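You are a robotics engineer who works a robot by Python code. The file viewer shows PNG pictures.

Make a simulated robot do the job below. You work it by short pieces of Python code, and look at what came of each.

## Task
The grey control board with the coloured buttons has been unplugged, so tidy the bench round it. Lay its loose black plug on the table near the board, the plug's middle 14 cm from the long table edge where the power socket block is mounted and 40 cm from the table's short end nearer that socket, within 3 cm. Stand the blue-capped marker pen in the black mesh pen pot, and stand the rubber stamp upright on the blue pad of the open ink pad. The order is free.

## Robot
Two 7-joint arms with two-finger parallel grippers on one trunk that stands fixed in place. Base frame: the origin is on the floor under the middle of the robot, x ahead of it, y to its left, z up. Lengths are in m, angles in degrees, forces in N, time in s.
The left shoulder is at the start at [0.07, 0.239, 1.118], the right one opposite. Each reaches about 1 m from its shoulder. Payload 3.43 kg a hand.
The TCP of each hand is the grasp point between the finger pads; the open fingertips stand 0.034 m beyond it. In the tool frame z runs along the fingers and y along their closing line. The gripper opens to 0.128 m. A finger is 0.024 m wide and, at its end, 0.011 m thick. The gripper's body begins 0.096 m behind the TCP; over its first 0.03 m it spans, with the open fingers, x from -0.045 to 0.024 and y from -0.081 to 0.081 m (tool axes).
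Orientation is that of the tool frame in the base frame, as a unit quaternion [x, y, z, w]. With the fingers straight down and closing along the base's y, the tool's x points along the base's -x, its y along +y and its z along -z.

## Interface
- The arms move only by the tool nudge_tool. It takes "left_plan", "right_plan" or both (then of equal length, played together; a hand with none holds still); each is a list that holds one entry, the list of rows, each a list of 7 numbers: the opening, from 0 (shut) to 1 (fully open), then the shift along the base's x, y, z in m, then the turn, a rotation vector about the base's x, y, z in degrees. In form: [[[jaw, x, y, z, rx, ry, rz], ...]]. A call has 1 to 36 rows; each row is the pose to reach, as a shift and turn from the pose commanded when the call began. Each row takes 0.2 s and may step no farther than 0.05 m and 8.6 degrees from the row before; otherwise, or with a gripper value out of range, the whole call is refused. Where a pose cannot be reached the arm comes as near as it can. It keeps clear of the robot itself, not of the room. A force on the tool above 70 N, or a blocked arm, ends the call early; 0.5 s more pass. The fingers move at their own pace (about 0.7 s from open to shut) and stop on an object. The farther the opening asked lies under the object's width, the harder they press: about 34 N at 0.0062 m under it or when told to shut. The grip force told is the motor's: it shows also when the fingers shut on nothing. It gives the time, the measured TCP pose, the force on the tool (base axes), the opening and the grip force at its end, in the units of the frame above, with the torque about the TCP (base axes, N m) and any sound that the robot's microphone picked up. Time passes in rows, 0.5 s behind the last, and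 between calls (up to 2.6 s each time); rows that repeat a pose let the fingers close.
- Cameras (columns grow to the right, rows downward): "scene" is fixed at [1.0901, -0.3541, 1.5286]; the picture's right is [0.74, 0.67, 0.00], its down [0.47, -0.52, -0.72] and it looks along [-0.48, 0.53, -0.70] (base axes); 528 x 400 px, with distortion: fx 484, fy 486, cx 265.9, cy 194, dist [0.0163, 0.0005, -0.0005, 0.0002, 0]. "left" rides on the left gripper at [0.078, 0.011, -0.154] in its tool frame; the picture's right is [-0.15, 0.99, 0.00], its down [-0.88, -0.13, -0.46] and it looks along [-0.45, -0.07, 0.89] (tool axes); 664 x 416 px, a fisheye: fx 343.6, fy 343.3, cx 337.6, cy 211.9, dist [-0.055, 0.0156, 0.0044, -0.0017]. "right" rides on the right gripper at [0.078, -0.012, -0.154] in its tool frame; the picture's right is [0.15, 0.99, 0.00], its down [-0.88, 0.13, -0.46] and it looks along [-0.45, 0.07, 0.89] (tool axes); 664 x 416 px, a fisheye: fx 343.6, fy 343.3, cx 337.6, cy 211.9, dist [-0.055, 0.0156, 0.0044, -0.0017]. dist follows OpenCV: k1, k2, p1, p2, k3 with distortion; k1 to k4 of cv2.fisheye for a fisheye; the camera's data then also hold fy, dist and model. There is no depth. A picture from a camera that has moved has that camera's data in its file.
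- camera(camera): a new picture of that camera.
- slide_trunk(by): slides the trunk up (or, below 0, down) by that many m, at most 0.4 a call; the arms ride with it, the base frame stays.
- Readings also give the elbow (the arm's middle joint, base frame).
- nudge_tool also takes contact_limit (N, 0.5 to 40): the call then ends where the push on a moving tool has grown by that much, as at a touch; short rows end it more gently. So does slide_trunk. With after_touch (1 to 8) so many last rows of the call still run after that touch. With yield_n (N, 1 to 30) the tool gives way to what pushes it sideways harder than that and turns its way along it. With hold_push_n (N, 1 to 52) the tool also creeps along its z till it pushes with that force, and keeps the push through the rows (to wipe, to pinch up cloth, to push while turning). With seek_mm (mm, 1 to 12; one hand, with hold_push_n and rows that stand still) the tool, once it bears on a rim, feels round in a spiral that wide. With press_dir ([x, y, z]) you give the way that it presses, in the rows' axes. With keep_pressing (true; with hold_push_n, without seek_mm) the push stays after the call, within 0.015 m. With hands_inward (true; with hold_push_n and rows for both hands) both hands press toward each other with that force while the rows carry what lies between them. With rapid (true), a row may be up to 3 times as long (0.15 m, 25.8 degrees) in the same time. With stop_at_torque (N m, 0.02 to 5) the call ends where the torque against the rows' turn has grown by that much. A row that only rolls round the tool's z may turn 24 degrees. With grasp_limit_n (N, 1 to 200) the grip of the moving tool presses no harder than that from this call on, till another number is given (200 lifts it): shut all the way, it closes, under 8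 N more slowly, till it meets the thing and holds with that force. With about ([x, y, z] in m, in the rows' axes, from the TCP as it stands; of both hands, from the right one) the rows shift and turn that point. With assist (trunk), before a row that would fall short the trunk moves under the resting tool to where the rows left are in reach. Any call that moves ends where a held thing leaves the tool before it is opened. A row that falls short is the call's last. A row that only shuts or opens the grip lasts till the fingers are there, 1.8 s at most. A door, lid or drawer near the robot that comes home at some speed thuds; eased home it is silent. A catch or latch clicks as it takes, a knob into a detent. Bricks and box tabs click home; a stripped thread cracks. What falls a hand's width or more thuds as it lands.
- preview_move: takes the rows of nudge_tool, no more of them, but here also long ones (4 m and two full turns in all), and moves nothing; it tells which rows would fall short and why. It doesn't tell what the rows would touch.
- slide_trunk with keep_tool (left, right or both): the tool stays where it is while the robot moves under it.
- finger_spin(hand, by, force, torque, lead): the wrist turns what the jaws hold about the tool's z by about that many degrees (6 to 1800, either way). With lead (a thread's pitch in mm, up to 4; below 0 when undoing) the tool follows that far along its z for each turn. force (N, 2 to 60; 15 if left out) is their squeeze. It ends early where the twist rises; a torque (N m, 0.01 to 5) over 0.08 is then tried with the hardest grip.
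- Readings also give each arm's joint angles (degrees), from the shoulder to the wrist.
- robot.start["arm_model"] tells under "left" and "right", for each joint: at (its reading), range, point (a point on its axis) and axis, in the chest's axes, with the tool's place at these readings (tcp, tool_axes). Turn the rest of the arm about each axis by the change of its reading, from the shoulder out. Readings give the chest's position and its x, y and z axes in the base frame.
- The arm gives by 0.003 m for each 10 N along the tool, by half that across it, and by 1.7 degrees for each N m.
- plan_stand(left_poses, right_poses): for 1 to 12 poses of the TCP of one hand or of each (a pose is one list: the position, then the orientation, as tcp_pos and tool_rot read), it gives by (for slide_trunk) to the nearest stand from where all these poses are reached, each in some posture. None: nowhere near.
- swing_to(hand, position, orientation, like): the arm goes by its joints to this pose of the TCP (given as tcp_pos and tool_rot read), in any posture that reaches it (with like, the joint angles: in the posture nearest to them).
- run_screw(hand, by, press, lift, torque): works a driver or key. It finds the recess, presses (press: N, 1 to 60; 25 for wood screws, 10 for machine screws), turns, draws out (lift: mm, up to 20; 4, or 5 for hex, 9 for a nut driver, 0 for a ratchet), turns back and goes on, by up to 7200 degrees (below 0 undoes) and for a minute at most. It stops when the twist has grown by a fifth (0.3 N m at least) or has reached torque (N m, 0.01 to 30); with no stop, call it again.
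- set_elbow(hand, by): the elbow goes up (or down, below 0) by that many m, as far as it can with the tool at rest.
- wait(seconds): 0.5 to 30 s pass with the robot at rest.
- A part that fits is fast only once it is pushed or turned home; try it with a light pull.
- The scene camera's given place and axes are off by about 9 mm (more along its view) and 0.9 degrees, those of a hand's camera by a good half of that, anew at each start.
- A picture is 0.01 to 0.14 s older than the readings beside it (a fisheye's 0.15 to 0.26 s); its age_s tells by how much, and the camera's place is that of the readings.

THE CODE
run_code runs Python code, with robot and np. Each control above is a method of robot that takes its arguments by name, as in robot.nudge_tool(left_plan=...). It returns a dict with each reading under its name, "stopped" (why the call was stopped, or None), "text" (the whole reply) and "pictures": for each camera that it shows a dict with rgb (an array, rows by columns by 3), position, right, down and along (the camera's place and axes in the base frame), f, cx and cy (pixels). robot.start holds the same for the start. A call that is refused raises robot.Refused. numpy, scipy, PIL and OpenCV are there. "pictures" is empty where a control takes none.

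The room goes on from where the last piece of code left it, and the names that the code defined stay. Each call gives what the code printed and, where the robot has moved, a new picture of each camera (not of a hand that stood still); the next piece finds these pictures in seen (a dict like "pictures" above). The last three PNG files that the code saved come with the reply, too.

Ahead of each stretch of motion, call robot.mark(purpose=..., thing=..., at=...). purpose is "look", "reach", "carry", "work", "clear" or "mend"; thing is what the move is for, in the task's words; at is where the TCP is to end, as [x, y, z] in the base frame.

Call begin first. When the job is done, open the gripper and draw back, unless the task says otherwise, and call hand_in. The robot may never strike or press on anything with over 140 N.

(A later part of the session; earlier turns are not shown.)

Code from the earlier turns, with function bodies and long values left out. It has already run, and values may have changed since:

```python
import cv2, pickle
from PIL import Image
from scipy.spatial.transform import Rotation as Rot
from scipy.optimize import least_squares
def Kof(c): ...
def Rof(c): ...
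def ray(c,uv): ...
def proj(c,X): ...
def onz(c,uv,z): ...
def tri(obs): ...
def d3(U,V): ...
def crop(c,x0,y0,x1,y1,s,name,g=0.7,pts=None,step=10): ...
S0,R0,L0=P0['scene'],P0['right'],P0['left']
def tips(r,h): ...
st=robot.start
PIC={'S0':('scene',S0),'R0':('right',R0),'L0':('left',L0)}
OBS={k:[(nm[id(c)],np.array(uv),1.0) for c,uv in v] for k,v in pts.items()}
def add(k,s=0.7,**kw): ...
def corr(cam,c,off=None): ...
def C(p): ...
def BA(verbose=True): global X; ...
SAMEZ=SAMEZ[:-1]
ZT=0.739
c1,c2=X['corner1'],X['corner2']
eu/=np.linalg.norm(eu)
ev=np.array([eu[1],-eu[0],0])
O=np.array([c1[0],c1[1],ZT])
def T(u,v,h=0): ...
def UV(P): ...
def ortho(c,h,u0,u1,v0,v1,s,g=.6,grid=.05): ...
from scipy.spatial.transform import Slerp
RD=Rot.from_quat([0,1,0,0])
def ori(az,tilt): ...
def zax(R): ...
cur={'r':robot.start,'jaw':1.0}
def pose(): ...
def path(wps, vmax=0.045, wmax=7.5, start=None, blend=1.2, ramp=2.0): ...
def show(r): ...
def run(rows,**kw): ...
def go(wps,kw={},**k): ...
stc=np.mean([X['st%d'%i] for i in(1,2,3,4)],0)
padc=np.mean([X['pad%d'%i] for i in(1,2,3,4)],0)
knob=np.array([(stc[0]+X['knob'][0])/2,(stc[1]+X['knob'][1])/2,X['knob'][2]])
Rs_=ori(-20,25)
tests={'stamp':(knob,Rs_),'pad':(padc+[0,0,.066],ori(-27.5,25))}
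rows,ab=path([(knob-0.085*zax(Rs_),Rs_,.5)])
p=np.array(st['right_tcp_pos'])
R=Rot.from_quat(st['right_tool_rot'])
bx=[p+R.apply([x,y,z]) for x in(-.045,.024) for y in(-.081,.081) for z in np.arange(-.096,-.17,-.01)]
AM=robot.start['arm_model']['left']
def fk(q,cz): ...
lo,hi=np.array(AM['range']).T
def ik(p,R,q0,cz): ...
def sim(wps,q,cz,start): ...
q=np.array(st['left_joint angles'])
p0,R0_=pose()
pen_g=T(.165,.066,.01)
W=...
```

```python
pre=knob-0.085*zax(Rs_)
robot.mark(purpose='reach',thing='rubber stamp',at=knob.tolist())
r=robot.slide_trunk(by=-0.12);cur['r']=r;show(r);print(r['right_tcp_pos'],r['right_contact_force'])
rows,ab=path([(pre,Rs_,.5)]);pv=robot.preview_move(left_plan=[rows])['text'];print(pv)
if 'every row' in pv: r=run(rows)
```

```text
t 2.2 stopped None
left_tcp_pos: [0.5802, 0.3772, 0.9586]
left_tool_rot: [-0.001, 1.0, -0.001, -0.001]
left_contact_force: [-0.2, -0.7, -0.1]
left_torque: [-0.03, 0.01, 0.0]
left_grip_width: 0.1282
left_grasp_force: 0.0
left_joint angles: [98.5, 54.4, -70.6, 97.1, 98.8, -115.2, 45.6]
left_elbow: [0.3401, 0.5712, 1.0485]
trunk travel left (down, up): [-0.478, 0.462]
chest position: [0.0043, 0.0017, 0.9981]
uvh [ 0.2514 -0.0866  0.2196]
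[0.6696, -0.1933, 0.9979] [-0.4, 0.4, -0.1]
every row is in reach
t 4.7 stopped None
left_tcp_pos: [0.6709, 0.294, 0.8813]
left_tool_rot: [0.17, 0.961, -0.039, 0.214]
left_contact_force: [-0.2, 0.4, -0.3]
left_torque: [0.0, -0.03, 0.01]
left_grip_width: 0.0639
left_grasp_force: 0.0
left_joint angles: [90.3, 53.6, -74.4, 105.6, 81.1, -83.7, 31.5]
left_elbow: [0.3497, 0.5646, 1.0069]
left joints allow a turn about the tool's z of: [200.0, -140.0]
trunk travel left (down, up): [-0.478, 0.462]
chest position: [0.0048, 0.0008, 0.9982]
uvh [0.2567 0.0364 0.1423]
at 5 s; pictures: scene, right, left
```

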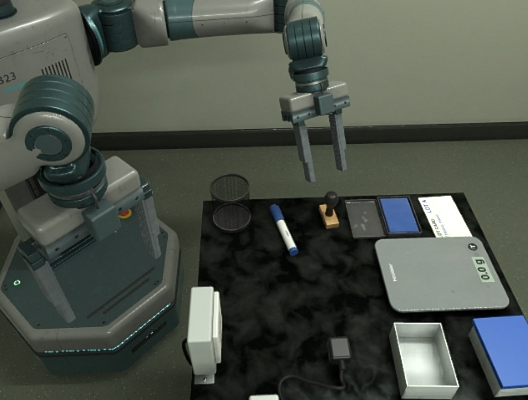

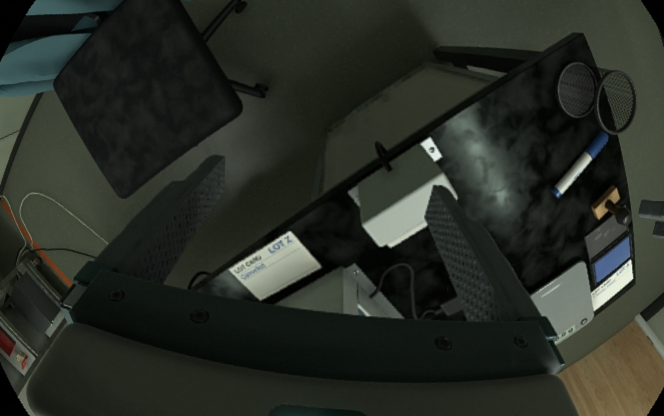

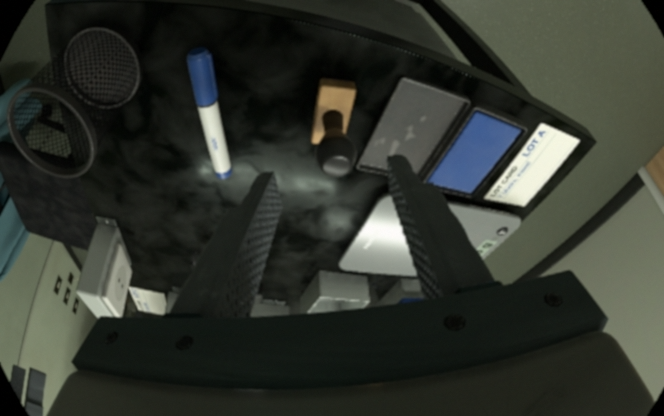

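```python
PIC['L1']=('left',seen['left']);PIC['S1']=('scene',seen['scene']);r1=cur['r']
allp=np.array(list(X.values()));tl1=tips(r1,'left')
crop(C('L1'),290,60,610,240,5,'a.png',pts=np.vstack([allp,tl1]))
crop(C('L1'),0,0,300,330,4,'b.png',pts=np.vstack([allp,tl1]))
crop(C('S1'),290,150,360,235,10,'c.png',pts=np.vstack([allp,tl1]))
for k in X: print(k,proj(C('L1'),X[k]))
print(proj(C('L1'),tl1),proj(C('S1'),tl1))
```

```text
corner1 [[48.4925  3.9637]]
corner2 [[595.0308 142.8565]]
pad1 [[477.1629 111.5487]]
pad2 [[522.2785 129.503 ]]
pad3 [[470.4474 193.3195]]
pad4 [[426.6608 182.4089]]
knob [[337.7548 158.9412]]
potTop [[ 54.711  132.7769]]
potBot [[104.6326  67.385 ]]
capEnd [[200.908   53.5027]]
capJ [[209.3883 102.5655]]
penEnd [[226.4129 171.7626]]
st1 [[322.7186  83.7549]]
st2 [[360.8182  87.8567]]
st3 [[344.8839 146.2414]]
st4 [[312.0635 143.4308]]
sockA [[ 77.2856 289.2382]]
sockB [[ 99.8516 294.07  ]]
sockC [[118.5358 320.7749]]
sockD [[ 98.8275 315.8923]]
tare [[502.3796 229.5442]]
card1 [[541.7524 122.2142]]
card2 [[580.7603 140.4709]]
[[287.1683 206.797 ]
 [279.3718 170.4014]
 [269.9919 209.0048]
 [261.5177 173.0901]
 [391.5497 193.8676]
 [388.5525 156.2647]
 [409.3048 191.7517]
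 [407.1445 154.2503]] [[315.7965 180.6846]
 [309.7892 177.9683]
 [311.1075 182.398 ]
 [305.1773 179.6353]
 [342.3543 170.9796]
 [335.9235 168.5214]
 [346.8127 169.3503]
 [340.3129 166.9346]]
at 5 s; pictures: a.png, b.png, c.png
```

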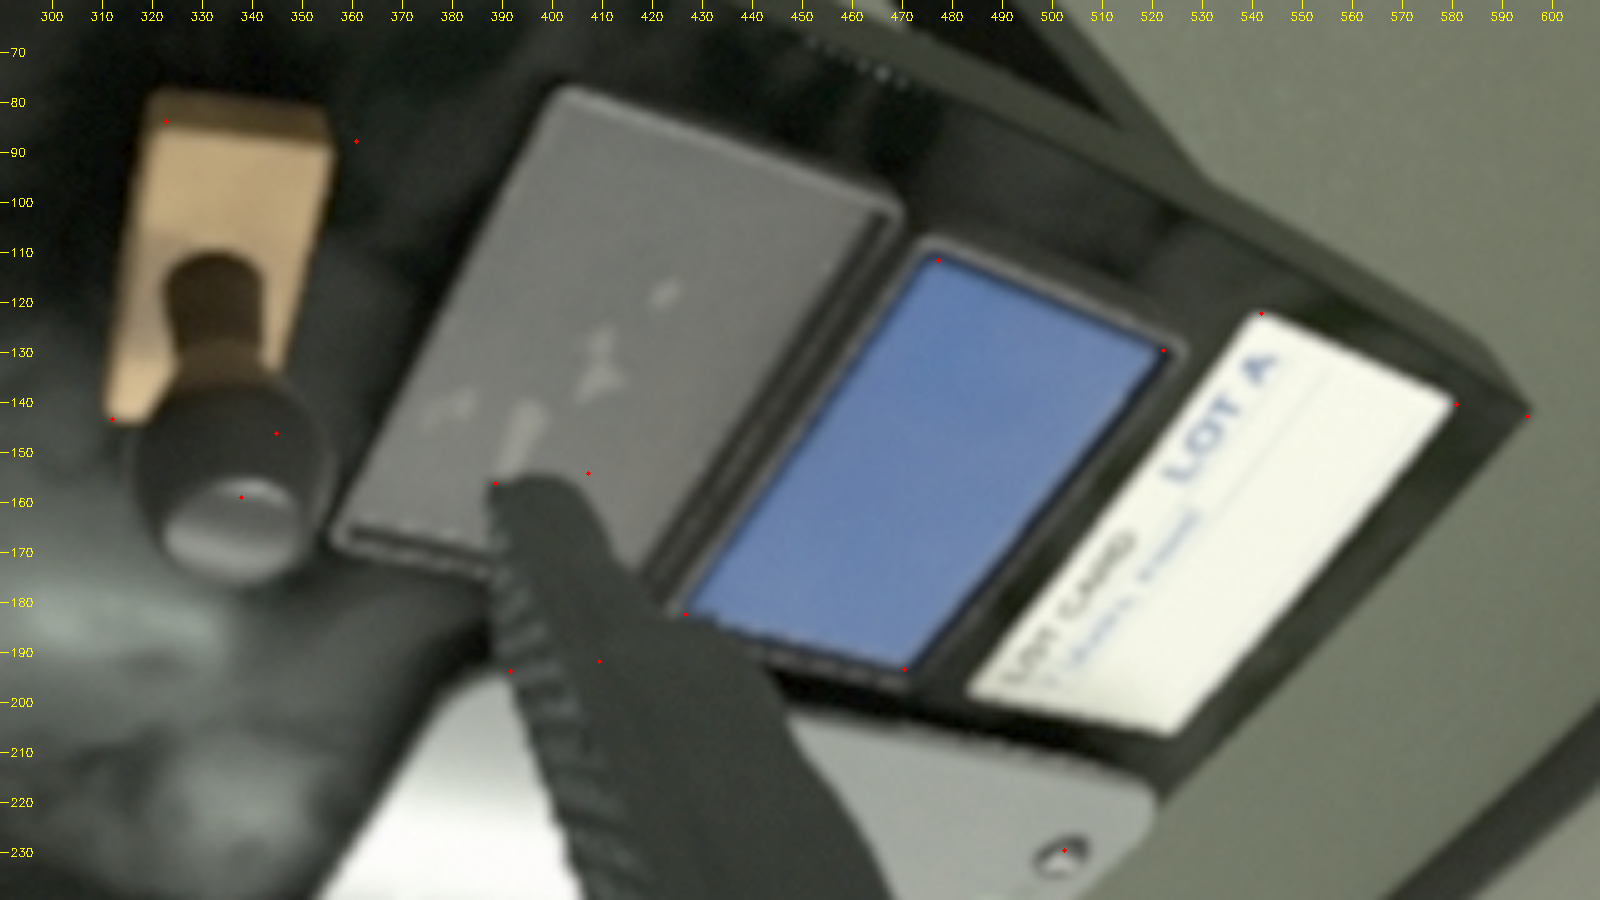

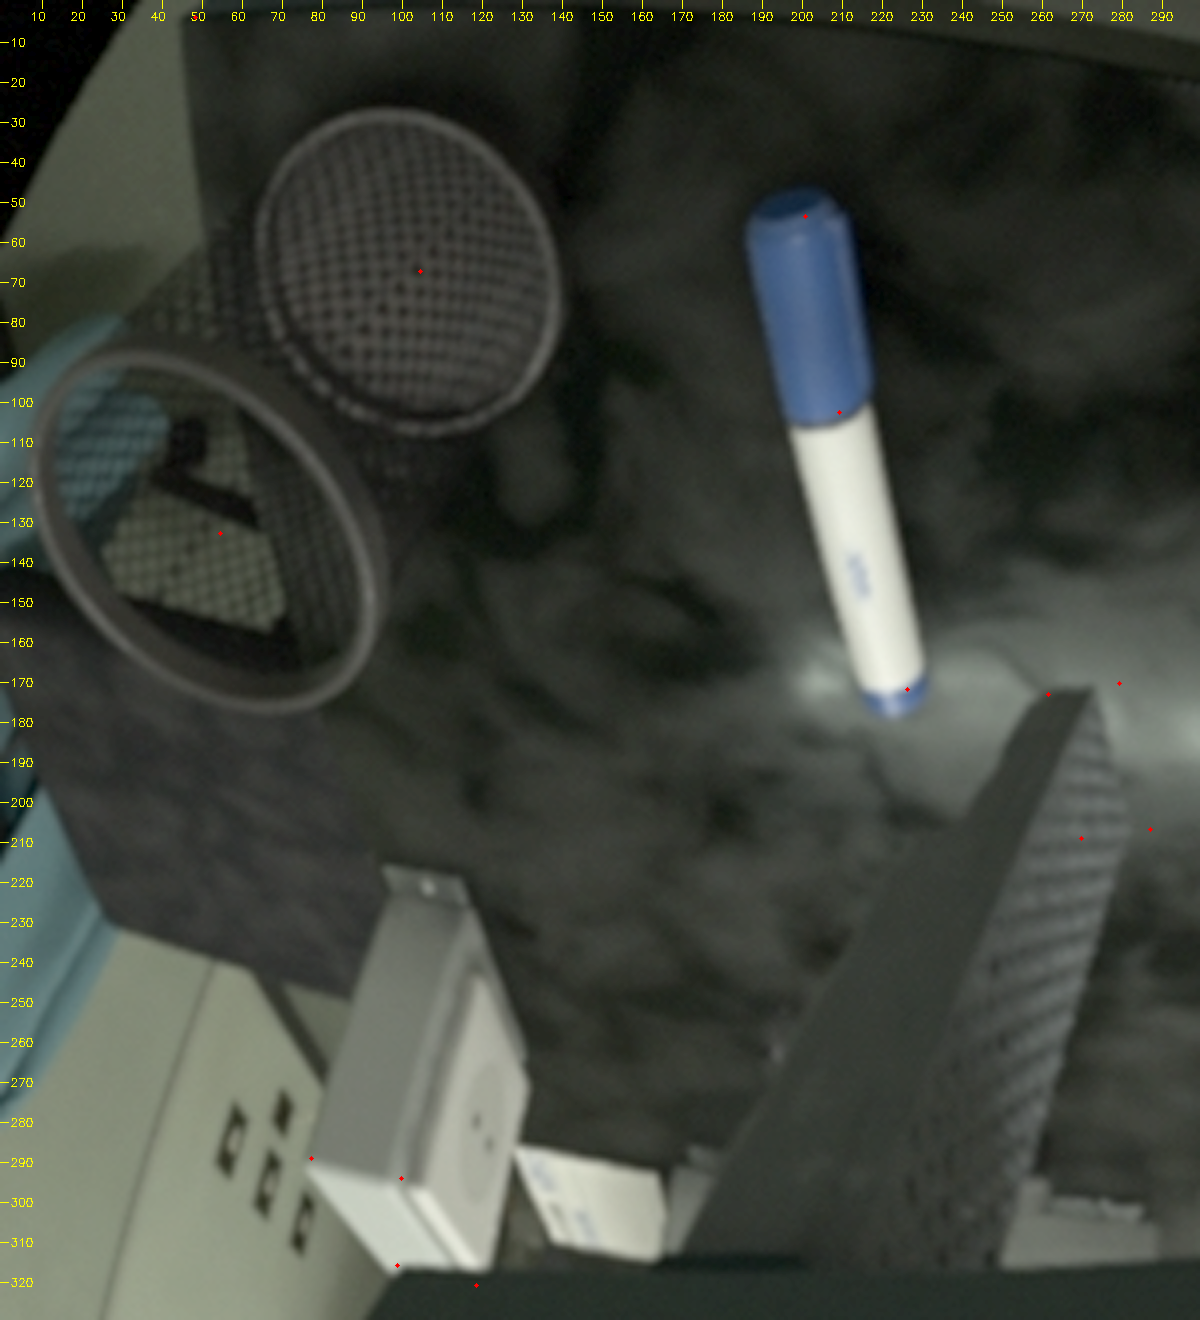

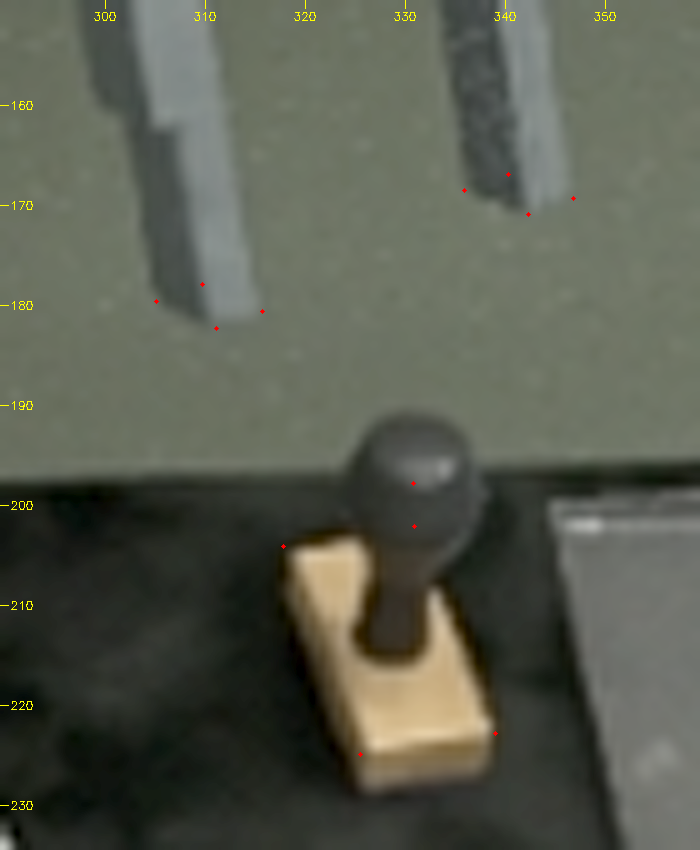

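```python
add('st1',1.2,L1=(319,84.5));add('st2',1.2,L1=(357,89));add('st4',1.2,L1=(310,144));add('knob',1.5,L1=(336,154),S0=(331,199),R0=(584,185),L0=(280,210))
add('pad1',L1=(476,111));add('pad2',L1=(521.5,129.5));add('pad3',L1=(470.5,193.5));add('pad4',L1=(426.3,182))
add('card1',L1=(541,121.5));add('card2',L1=(581,140));add('corner2',L1=(596,141.5));add('tare',L1=(502,230.7));add('corner1',1.5,L1=(44.5,4.5))
add('sockA',L1=(76,290.5));add('sockB',1.2,L1=(98,295));add('sockD',1.2,L1=(97.5,318))
add('capEnd',1.2,L1=(197.5,51.5));add('penEnd',1.5,L1=(223.5,173));add('capJ',1.5,L1=(207,103))
def tips(r,h,e=0.001):
    p=np.array(r[h+'_tcp_pos']);R=Rot.from_quat(r[h+'_tool_rot']);w=r[h+'_grip_width']/2+e
    return np.array([p+R.apply([x,s*y,0.034]) for s in(-1,1) for y in (w,w+0.011) for x in(-.012,.012)])
tl,tr,tl1=tips(st,'left'),tips(st,'right'),tips(r1,'left')
CTRL=[('L0',tl[0],(233,213),1.5),('L0',tl[1],(225,180.5),1.5),('L0',tl[4],(441.5,186.5),1.5),('L0',tl[5],(441,150.5),1.5),
('R0',tr[0],(223.5,192.5),1.5),('R0',tr[1],(224.5,156),1.5),('R0',tr[4],(424,218),1.5),('R0',tr[5],(433,184),1.5),
('S0',tl[3],(290.5,67.5),1),('S0',tl[2],(300,71.7),1),('S0',tl[4],(343.2,45.7),1),('S0',tl[5],(333.8,42),1),
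('S0',tr[4],(141.5,199.3),1.2),('S0',tr[6],(148,195),1.2),('S0',tr[0],(47.3,259),1.2),('S0',tr[2],(38.5,264.7),1.2),
('S1',tl1[0],(315.3,180.7),1),('S1',tl1[3],(305,179),1),('S1',tl1[4],(342.3,170.7),1),('S1',tl1[6],(346.8,169.3),1),
('L1',tl1[0],(282,206),1.5),('L1',tl1[1],(273.5,171),1.5),('L1',tl1[5],(387,155.5),1.5)]
BA(False)
for k in X: print(k,X[k],UV(X[k]))
stc=np.mean([X['st%d'%i] for i in(1,2,3,4)],0);padc=np.mean([X['pad%d'%i] for i in(1,2,3,4)],0)
k2=np.array([(stc[0]+X['knob'][0])/2,(stc[1]+X['knob'][1])/2,X['knob'][2]]);print(knob,k2,stc,padc)
if np.linalg.norm(k2-knob)<.006:
    knob=k2;gs=knob-0.010*zax(Rs_)
    robot.mark(purpose='reach',thing='rubber stamp',at=gs.tolist())
    rows,ab=path([(gs,Rs_,.42)],vmax=.03)
    rows.append([0.0]+rows[-1][1:])
    r=run(rows,grasp_limit_n=20)
```

```text
scene [ 5.7621  7.1382 18.7083] [0.2053 0.1925 0.0405]
right [ 6.501   0.2097 -4.2204] [ 0.2625 -0.1251  0.0912]
left [2.3583 0.8963 3.5466] [-0.0744  0.1786 -0.396 ]
corner1 [0.4623 0.1381 0.7391] [-0.0011 -0.0008  0.0001]
corner2 [0.8832 0.5581 0.7387] [ 0.5936 -0.0003 -0.0003]
pad1 [0.7596 0.399  0.7522] [0.3937 0.0249 0.0132]
pad2 [0.8029 0.4428 0.752 ] [0.4552 0.0245 0.013 ]
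pad3 [0.8749 0.371  0.752 ] [0.4554 0.1261 0.013 ]
pad4 [0.8299 0.3282 0.7516] [0.3934 0.1246 0.0126]
knob [0.7068 0.2817 0.8012] [0.2733 0.0704 0.0622]
potTop [0.5514 0.1415 0.833 ] [0.0644 0.0598 0.094 ]
potBot [0.5503 0.142  0.7469] [0.0639 0.0586 0.0079]
capEnd [0.5973 0.2236 0.7507] [0.1548 0.0342 0.0117]
capJ [0.6382 0.2001 0.7532] [0.1672 0.0797 0.0142]
penEnd [0.7135 0.1548 0.7494] [0.1884 0.1649 0.0104]
st1 [0.6717 0.2885 0.7566] [0.2533 0.0408 0.0176]
st2 [0.6893 0.3125 0.7568] [0.2828 0.0363 0.0178]
st3 [0.7388 0.2745 0.757 ] [0.2909 0.0982 0.018 ]
st4 [0.7213 0.2512 0.7567] [0.262  0.1023 0.0177]
sockA [ 0.6845 -0.0797  0.8483] [0.0021 0.3103 0.1093]
sockB [ 0.7091 -0.054   0.8474] [0.0377 0.3095 0.1084]
sockC [ 0.7793 -0.1247  0.8482] [0.0373 0.4091 0.1092]
sockD [ 0.7539 -0.149   0.8483] [0.0022 0.4084 0.1093]
tare [0.975  0.402  0.7573] [0.5481 0.1749 0.0183]
card1 [0.8152 0.4731 0.7392] [0.4854 0.0118 0.0002]
card2 [0.8688 0.5316 0.739 ] [0.5646 0.0083 0.    ]
[0.7069 0.2819 0.8049] [0.706  0.2817 0.8012] [0.7053 0.2817 0.7568] [0.8168 0.3853 0.7519]
t 7.5 stopped None
left_tcp_pos: [0.7041, 0.2826, 0.8108]
left_tool_rot: [0.169, 0.962, -0.036, 0.212]
left_contact_force: [0.2, 0.0, -0.2]
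left_torque: [-0.03, 0.01, 0.01]
left_grip_width: 0.0288
left_grasp_force: 18.5
left_joint angles: [85.0, 50.6, -78.0, 101.2, 75.6, -76.9, 30.6]
left_elbow: [0.3647, 0.5495, 0.9764]
left joints allow a turn about the tool's z of: [200.0, -140.0]
trunk travel left (down, up): [-0.478, 0.462]
chest position: [0.005, 0.0007, 0.9984]
uvh [0.2721 0.0679 0.0718]
at 7 s; pictures: scene, left
```

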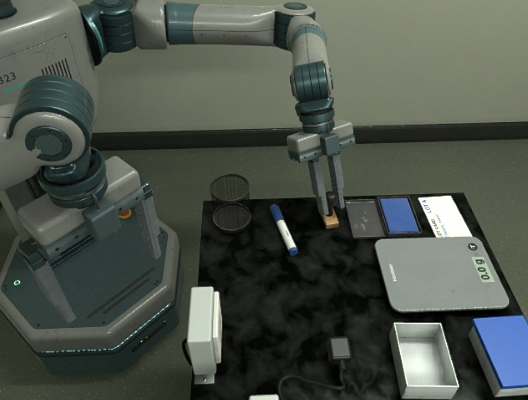

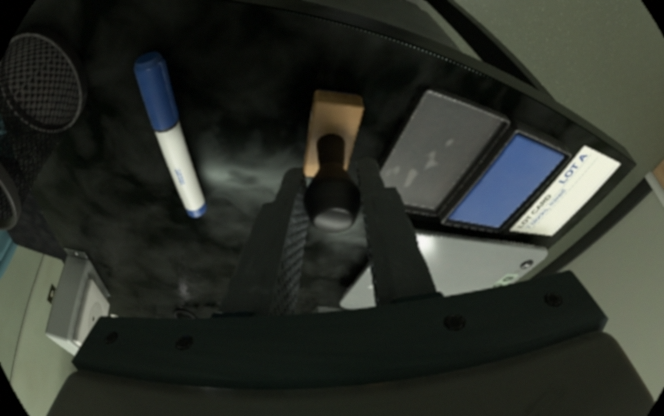

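```python
PIC['L2']=('left',seen['left'])
p,R=pose();Y=Rot.from_euler('z',-7.5,degrees=True)
rel=p-np.array([stc[0],stc[1],ZT]);place=padc+Y.apply(rel);Rp=Y*R;print(place)
robot.mark(purpose='carry',thing='rubber stamp',at=place.tolist())
rows,ab=path([(p+[0,0,.055],R,0),(place+[0,0,.05],Rp,0),(place+[0,0,.008],Rp,0)],vmax=.035)
pv=robot.preview_move(left_plan=[rows])['text'];print(pv)
if 'every row' in pv: r=run(rows)
```

```text
[0.8158 0.3863 0.8237]
every row is in reach
t 9.7 stopped stopped in row 10 (left hand): the held thing left the tool; the commanded pose is now the measured one
left_tcp_pos: [0.8139, 0.3865, 0.8398]
left_tool_rot: [0.234, 0.948, -0.051, 0.209]
left_contact_force: [1.6, 0.2, 1.7]
left_torque: [-0.04, -0.08, -0.02]
left_grip_width: 0.0031
left_grasp_force: 0.0
left_joint angles: [87.2, 44.0, -74.1, 65.2, 85.3, -77.0, -7.6]
left_elbow: [0.4001, 0.5146, 0.9932]
left joints allow a turn about the tool's z of: [160.0, -180.0]
trunk travel left (down, up): [-0.48, 0.46]
chest position: [0.0045, 0.0011, 0.9986]
stopped in row 10 (left hand): the held thing left the tool; the commanded pose is now the measured one
uvh [0.4232 0.072  0.1008]
at 10 s; pictures: scene, left
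```

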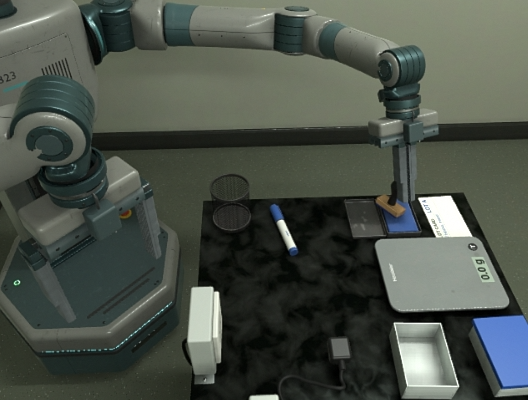

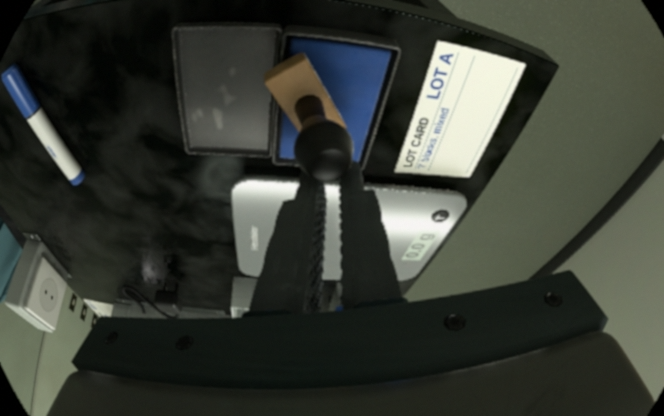

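```python
r3=cur['r']
for cam,n in(('left','L3'),('scene','S3'),('right','R3')):
    rr=robot.camera(camera=cam);PIC[n]=(cam,rr['pictures'][cam])
print(rr['text'])
crop(C('L3'),240,20,420,230,6,'a.png',pts=np.vstack([tips(r3,'left'),[X['pad%d'%i] for i in(1,2,3,4)]]))
crop(C('S3'),360,160,440,245,12,'t1.png',pts=tips(r3,'left'));crop(C('R3'),580,210,664,295,12,'t2.png',pts=tips(r3,'left'))
def side(fs,out):
    ims=[Image.open(f) for f in fs];W=Image.new('RGB',(sum(i.width for i in ims),max(i.height for i in ims)));x=0
    for i in ims: W.paste(i,(x,0));x+=i.width
    W.save(out)
side(['t1.png','t2.png'],'b.png')
crop(C('L2'),270,70,410,280,6,'t1.png',pts=[knob,X['st1'],X['st2'],X['st4']]);side(['a.png','t1.png'],'c.png')
import os
for f in('a.png','t1.png','t2.png'): os.remove(f)
```

```text
taken
at 10 s; pictures: b.png, c.png
```

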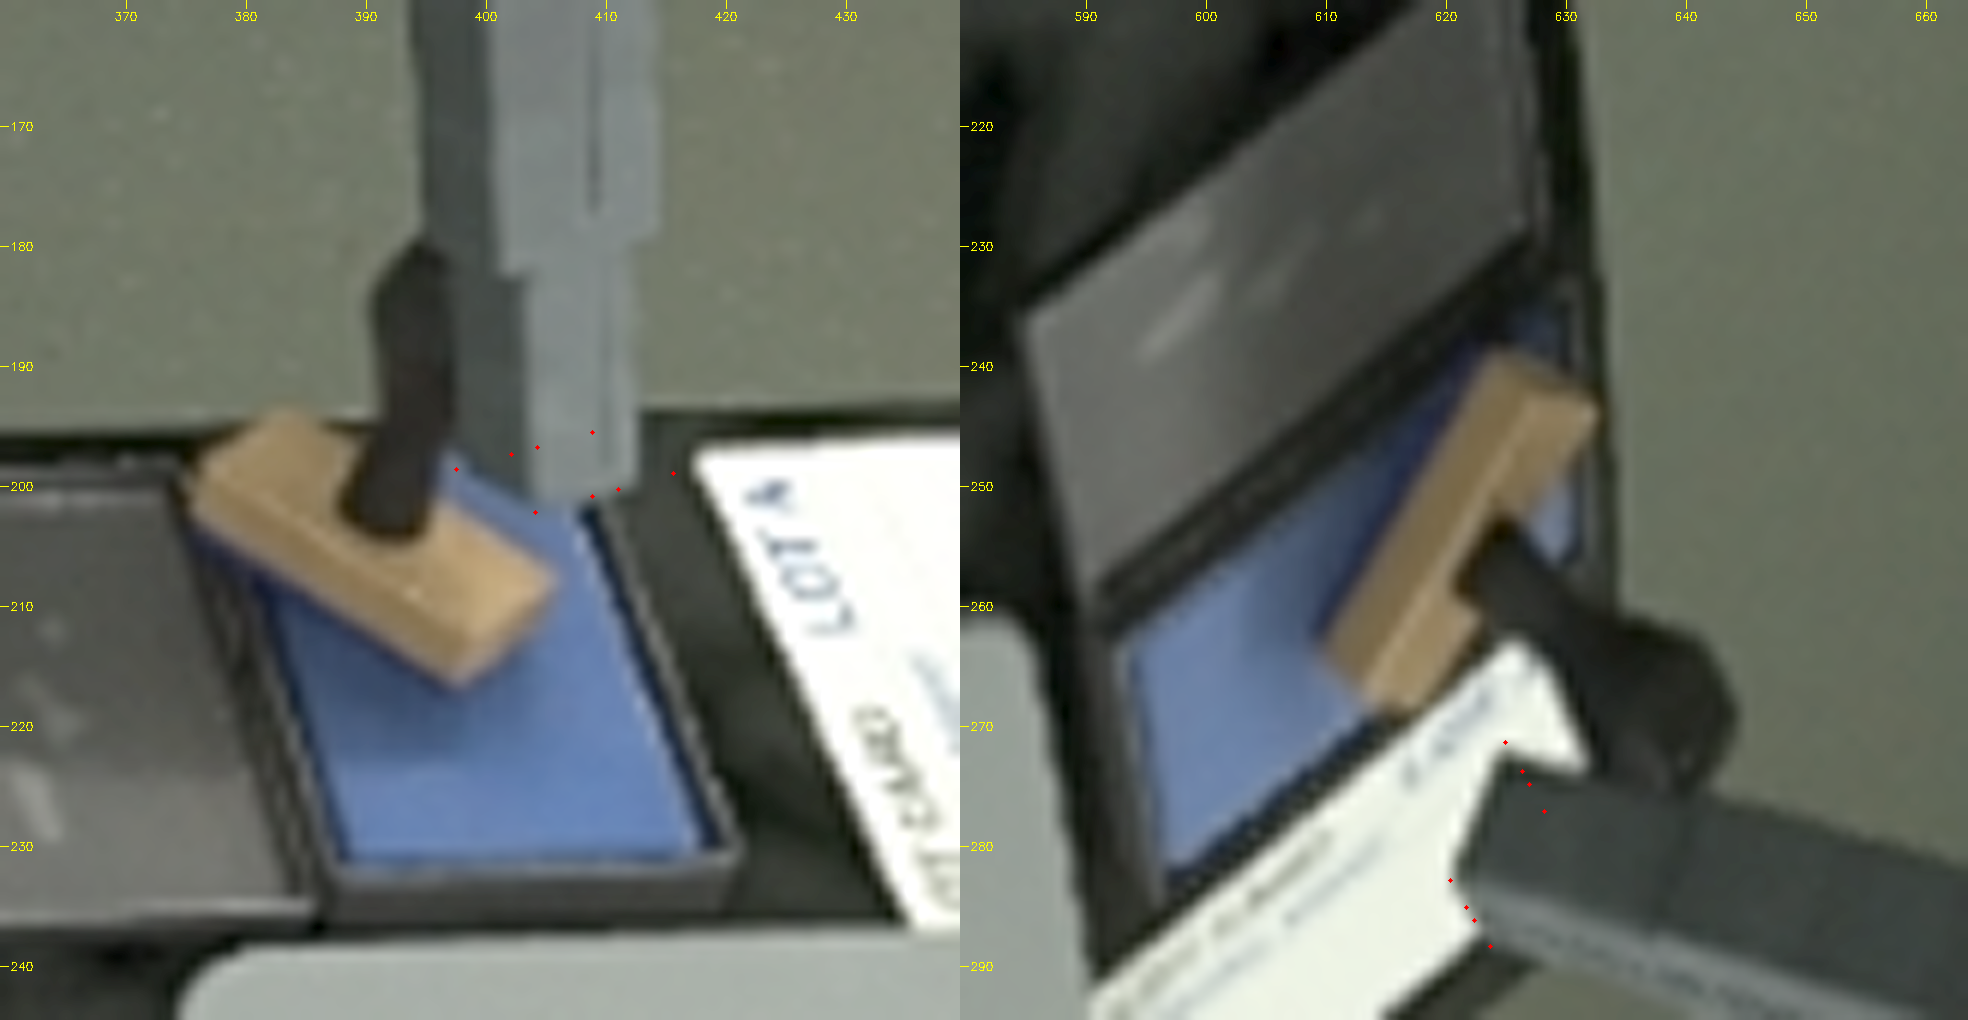

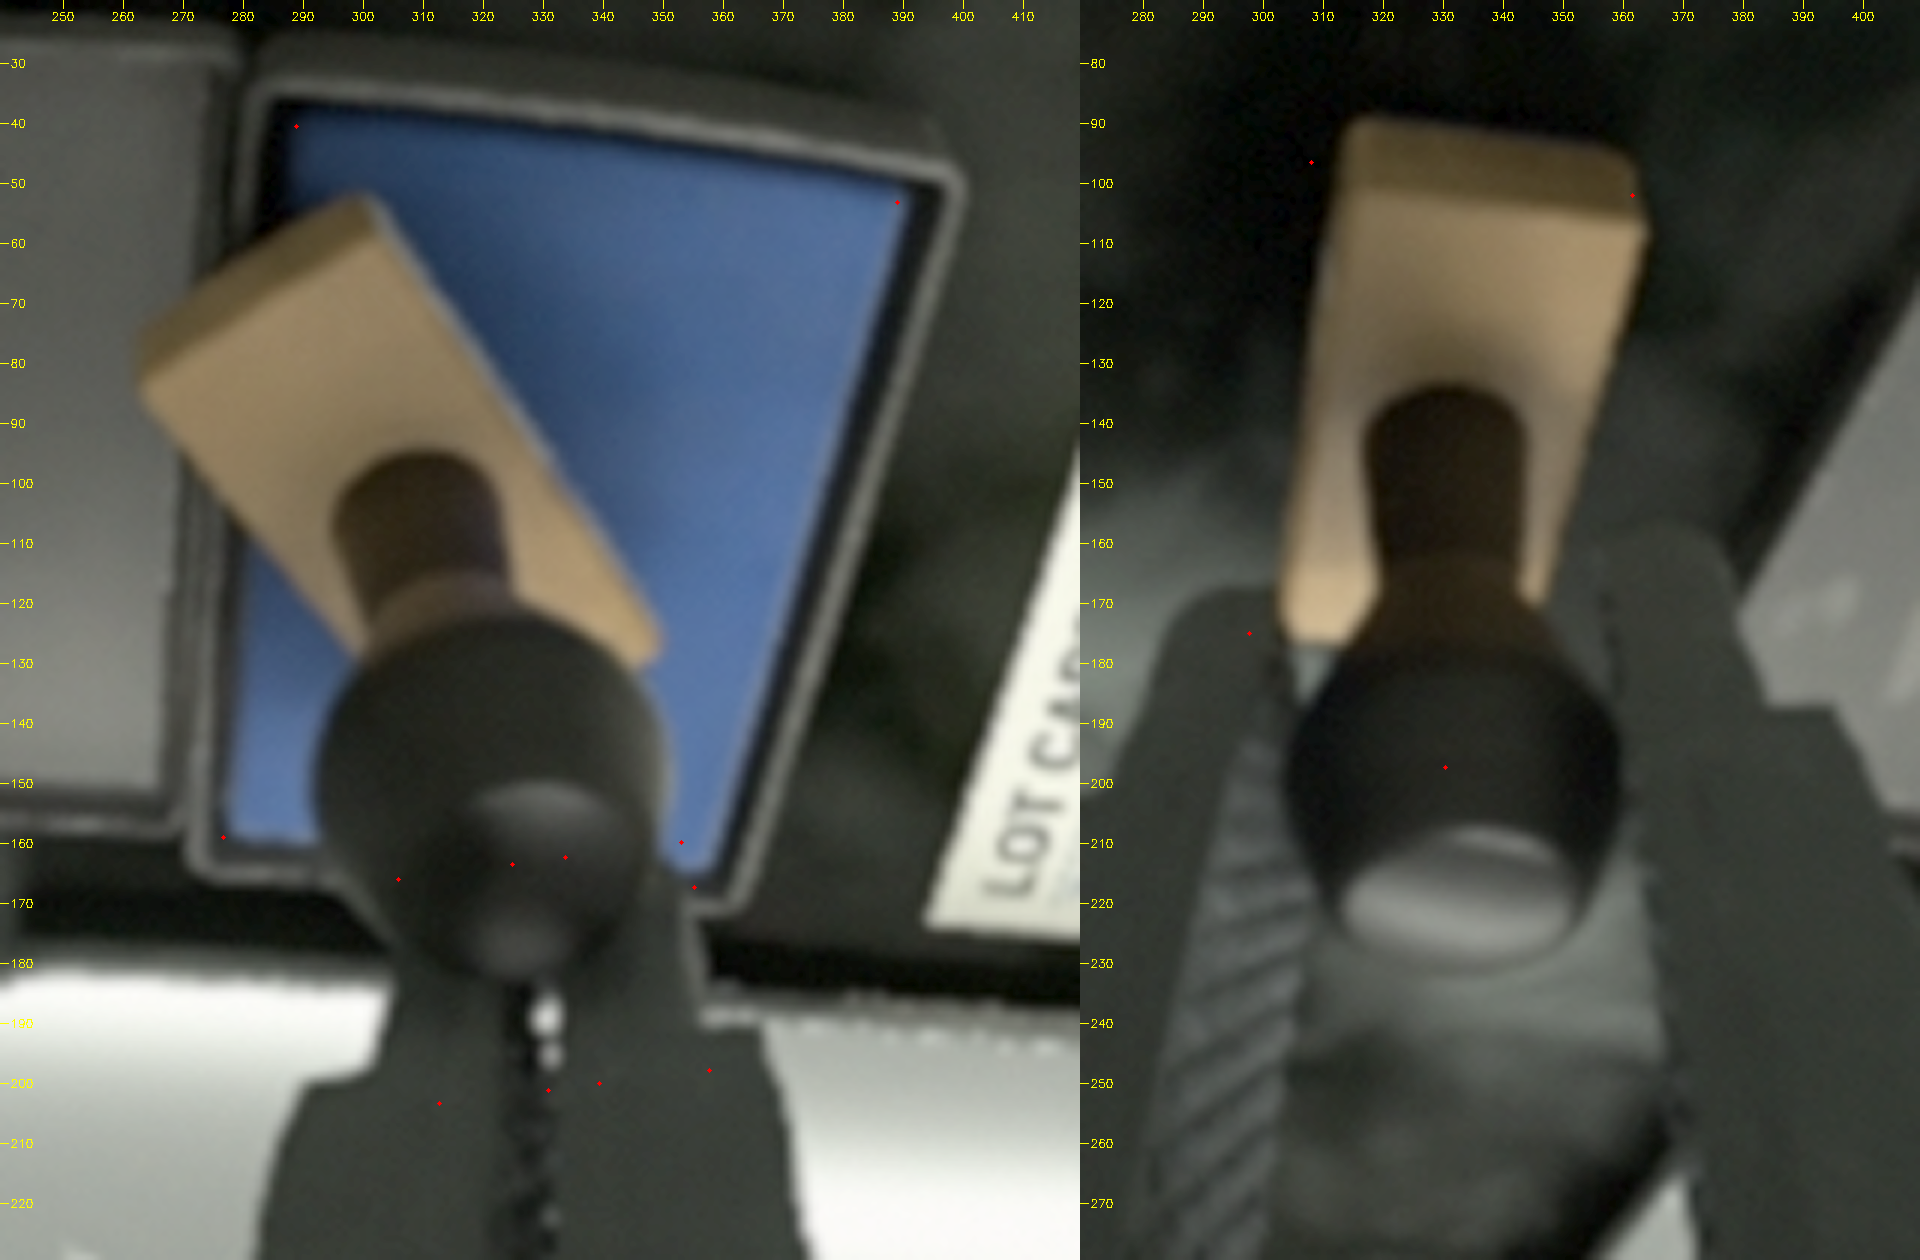

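```python
a,b,hh=.0142,.0305,.0177
MOD={'A':(-a,b,hh),'B':(a,b,hh),'C':(a,-b,hh),'D':(-a,-b,hh),'K':(0,0,.062),'A0':(-a,b,.005),'B0':(a,b,.005),'D0':(-a,-b,.005),'C0':(a,-b,.005)}
RT=Rot.from_matrix(np.array([eu,-ev,[0,0,1]]).T)
def fitstamp(ob,x0):
    def f(x):
        Rr=Rot.from_rotvec(x[3:]);return np.concatenate([proj(C(p),x[:3]+Rr.apply(MOD[k]))[0]-uv for p,k,uv in ob])
    s=least_squares(f,x0,loss='soft_l1');Rr=Rot.from_rotvec(s.x[3:]);up=Rr.apply([0,0,1]);ly=Rr.apply([0,-1,0])
    print('res',np.round(s.fun,1));print('base',UV(s.x[:3]),'up uv',up@eu,up@ev,'tilt',np.degrees(np.arccos(up[2])),'long az',np.degrees(np.arctan2(ly[1],ly[0])))
    for k in'ABCD': print(k,'foot',UV(s.x[:3]+Rr.apply([*MOD[k][:2],0])))
    return s.x[:3],Rr
ob=[('L3','A',(262,84)),('L3','B',(302.5,57)),('L3','C',(351,127.5)),('L3','K',(322,150)),('L3','A0',(262.5,74)),('L3','B0',(300,50.5)),
('S3','A',(375.5,198.5)),('S3','B',(383.5,193)),('S3','C',(406,207.7)),('S3','D0',(398,217)),('S3','K',(397,186)),('S3','A0',(375,202)),
('R3','B',(633,243)),('R3','D',(614,269)),('R3','D0',(609.5,264.5)),('R3','A0',(623.5,238.5)),('R3','K',(638,268))]
sp,sR=fitstamp(ob,np.r_[padc,(Rot.from_euler('z',35,degrees=True)*RT).as_rotvec()])
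K3=sp+sR.apply(MOD['K']);p,R=pose();print('knob',K3,UV(K3),'in tool',R.inv().apply(K3-p))
print('knob tri',tri([(C('L3'),(322,150)),(C('S3'),(397,186)),(C('R3'),(638,268))]))
for uv in[(287,38.5),(391,52),(358,166),(277,159)]: print(UV(onz(C('L3'),uv,padc[2])))
print('start knob',tri([(C('L2'),(332,199)),(C('S0'),(331,199)),(C('R0'),(584,185))]))
```

```text
res [-1.4 -0.4  0.2 -0.3  1.4  0.7 -0.5 -0.7 -2.1  1.   0.2 -1.1  1.5 -1.2  1.4 -0.1  1.5  0.3 -0.   0.3  1.2  0.3  0.5 -0.2  0.2  0.4 -1.4 -0.3 -0.8
  0.4  0.5  0.  -0.9  1.3]
base [0.4083 0.0609 0.0158] up uv 0.13156309597752655 -0.09504368994266164 tilt 9.340575792048115 long az -6.5726328119541115
A foot [0.3784 0.0457 0.0183]
B foot [0.4003 0.0283 0.0137]
C foot [0.4382 0.0761 0.0132]
D foot [0.4163 0.0935 0.0178]
knob [0.7971 0.3938 0.8159] [0.4165 0.055  0.0769] in tool [ 0.0266 -0.0014  0.014 ]
knob tri (array([0.7951, 0.3939, 0.8165]), [array([-2.8, -2.5]), array([ 0.5, -0.3]), array([-0.3,  0.6])])
[0.3924 0.0237 0.0129]
[0.4562 0.0233 0.0129]
[0.4573 0.1244 0.0129]
[0.3935 0.1241 0.0129]
start knob (array([0.7066, 0.2821, 0.8013]), [array([-0.3, -1.1]), array([-0.1, -0.3]), array([-0.3,  0.4])])
at 10 s; pictures: none, as the robot has not moved
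```

```python
p,R=pose();xa=R.apply([1,0,0])
d1=-xa*.008+[0,0,.004];d2=-xa*.010+[0,0,.018]
robot.mark(purpose='mend',thing='rubber stamp',at=(p+d2).tolist())
rows=[[0.02,*(d1*f).tolist(),0,0,0] for f in(.15,.35,.65,1)]+[[.2,*((d1+d2)/2).tolist(),0,0,0],[.4,*d2.tolist(),0,0,0],[.5,*d2.tolist(),0,0,0]]
r=run(rows);r4=r
for cam,n in(('left','L4'),('scene','S4'),('right','R4')):
    rr=robot.camera(camera=cam);PIC[n]=(cam,rr['pictures'][cam])
crop(C('L4'),240,10,420,210,6,'a.png',pts=[X['pad%d'%i] for i in(1,2,3,4)])
crop(C('S4'),360,160,440,245,12,'t1.png');crop(C('R4'),580,210,664,295,12,'t2.png');side(['t1.png','t2.png'],'b.png')
for f in('t1.png','t2.png'): os.remove(f)
```

```text
t 12.0 stopped None
left_tcp_pos: [0.8227, 0.3816, 0.8626]
left_tool_rot: [0.234, 0.948, -0.051, 0.209]
left_contact_force: [0.7, 0.1, 0.3]
left_torque: [0.0, -0.03, 0.0]
left_grip_width: 0.0637
left_grasp_force: 0.0
left_joint angles: [89.2, 42.2, -73.5, 62.3, 85.4, -79.0, -8.5]
left_elbow: [0.4075, 0.5025, 1.0044]
left joints allow a turn about the tool's z of: [160.0, -180.0]
trunk travel left (down, up): [-0.48, 0.46]
chest position: [0.0044, 0.0009, 0.9986]
uvh [0.426  0.0817 0.1236]
at 12 s; pictures: scene, left, a.png, b.png
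```

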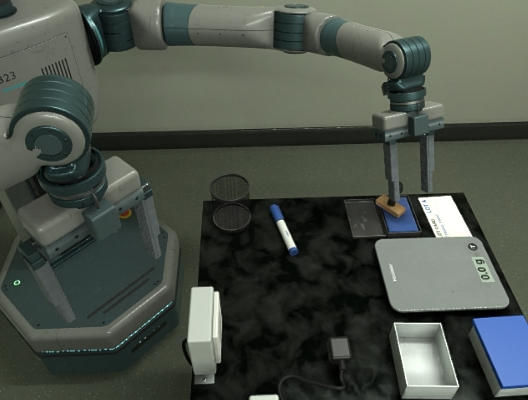

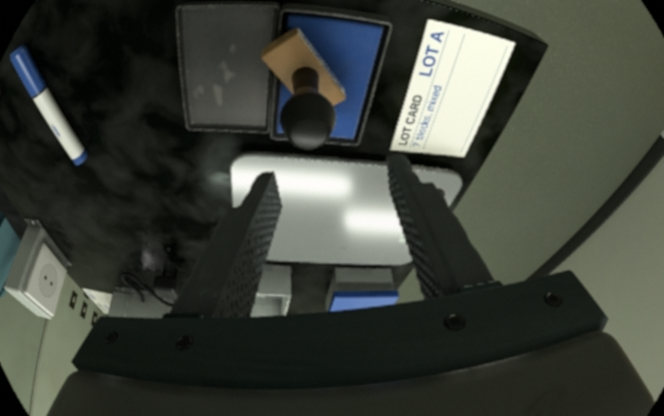

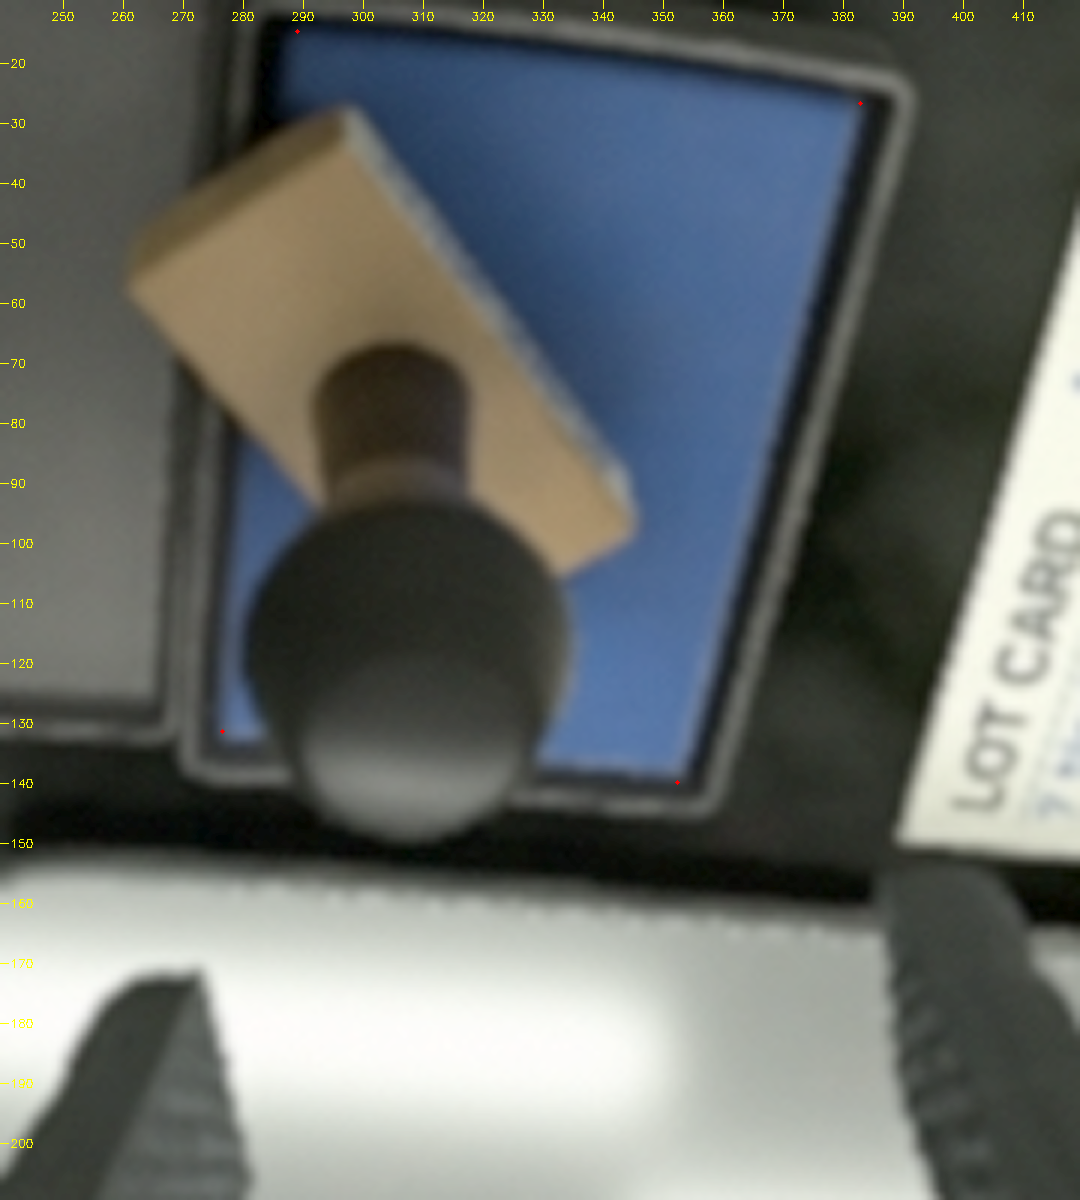

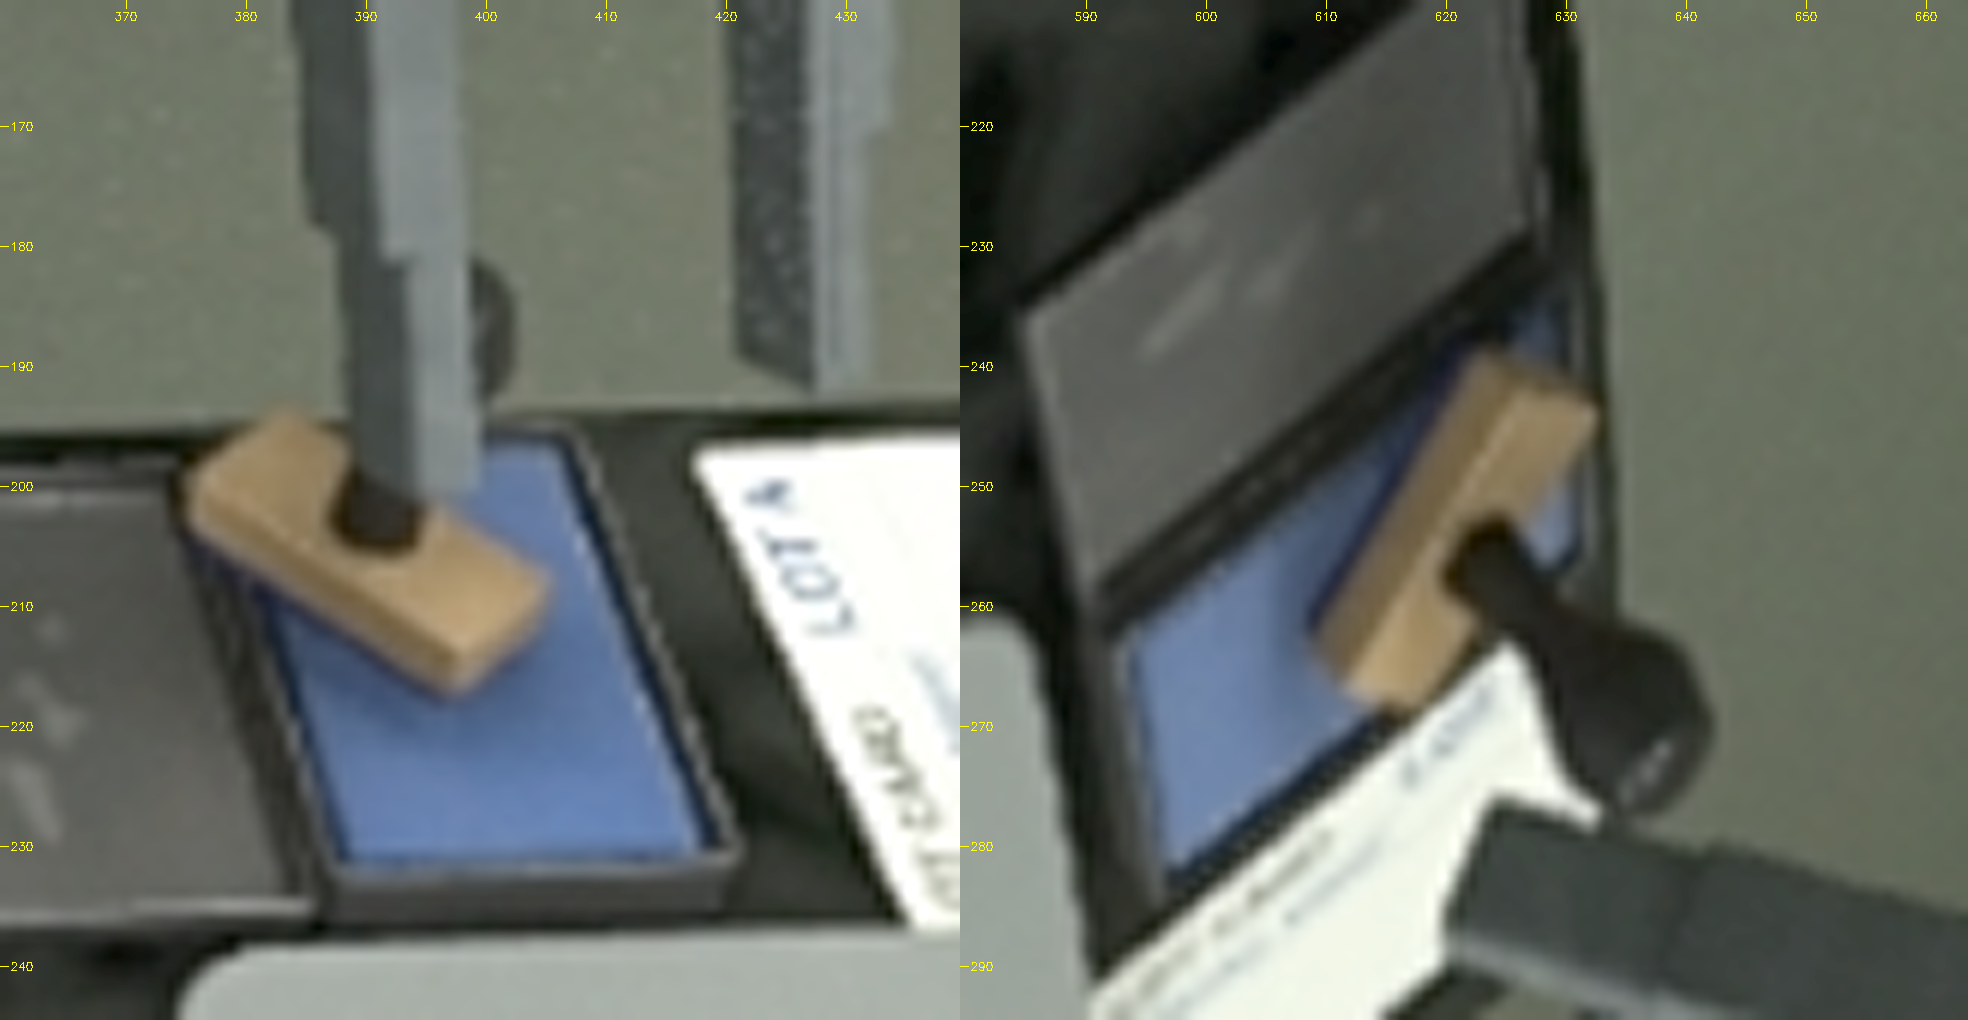

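```python
ob=[('L4','A',(260,57)),('L4','B',(297.5,32.5)),('L4','C',(346.5,98)),('L4','K',(307.5,119)),('L4','A0',(262,49)),('L4','B0',(297.5,26)),
('S4','A',(375,199)),('S4','B',(383.5,193)),('S4','C',(405.7,208.2)),('S4','D0',(397.3,218)),('S4','D',(397.5,214.5)),('S4','K',(395.5,187.5)),('S4','A0',(374.7,203)),
('R4','B',(632.7,243)),('R4','D',(612.5,268.3)),('R4','D0',(608.7,264)),('R4','A0',(623,238.5)),('R4','K',(635.7,269))]
sp,sR=fitstamp(ob,np.r_[sp,sR.as_rotvec()])
print('knob',UV(sp+sR.apply(MOD['K'])))
print('rim',UV(tri([(C('L4'),(271,138)),(C('L3'),(272,164)),(C('S4'),(386.5,232.3))])[0]),UV(tri([(C('L4'),(357.5,144.5)),(C('L3'),(361.5,171)),(C('S4'),(420.8,230.7))])[0]))
print('block bottom/top at start',UV(tri([(C('L1'),(320.5,76.5)),(C('R0'),(575.5,160))])[0]),UV(tri([(C('S0'),(325.3,228.7)),(C('R0'),(555.5,178))])[0]))
crop(C('S0'),312,185,348,235,20,'t1.png',g=.4);crop(C('L1'),300,60,370,160,10,'t2.png',g=.4);crop(C('R4'),600,230,650,280,20,'t3.png',g=.5);side(['t1.png','t2.png','t3.png'],'b.png')
for f in('t1.png','t2.png','t3.png'): os.remove(f)
```

```text
res [-1.2 -0.4 -0.2 -0.1  0.5  1.8 -0.1 -0.8 -1.5 -0.6 -0.3 -0.6  1.4 -0.3  0.8 -0.2  1.6 -0.1  0.7  0.5  1.9 -0.1  1.1  0.9  0.4 -0.2  0.5  1.1 -1.4
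  0.1 -0.9  0.5  0.1 -0.  -0.8  0.9]
base [0.4082 0.0616 0.0158] up uv 0.0467706383438753 0.006458457683648406 tilt 2.7061947950640555 long az -5.094334938000017
A foot [0.3778 0.0473 0.0173]
B foot [0.3996 0.0291 0.0164]
C foot [0.4387 0.0758 0.0143]
D foot [0.4169 0.0941 0.0152]
knob [0.4111 0.062  0.0778]
rim [0.3884 0.1277 0.0157] [0.4592 0.1267 0.0164]
block bottom/top at start [0.255  0.0411 0.0054] [0.2627 0.1014 0.0046]
at 12 s; pictures: none, as the robot has not moved
```

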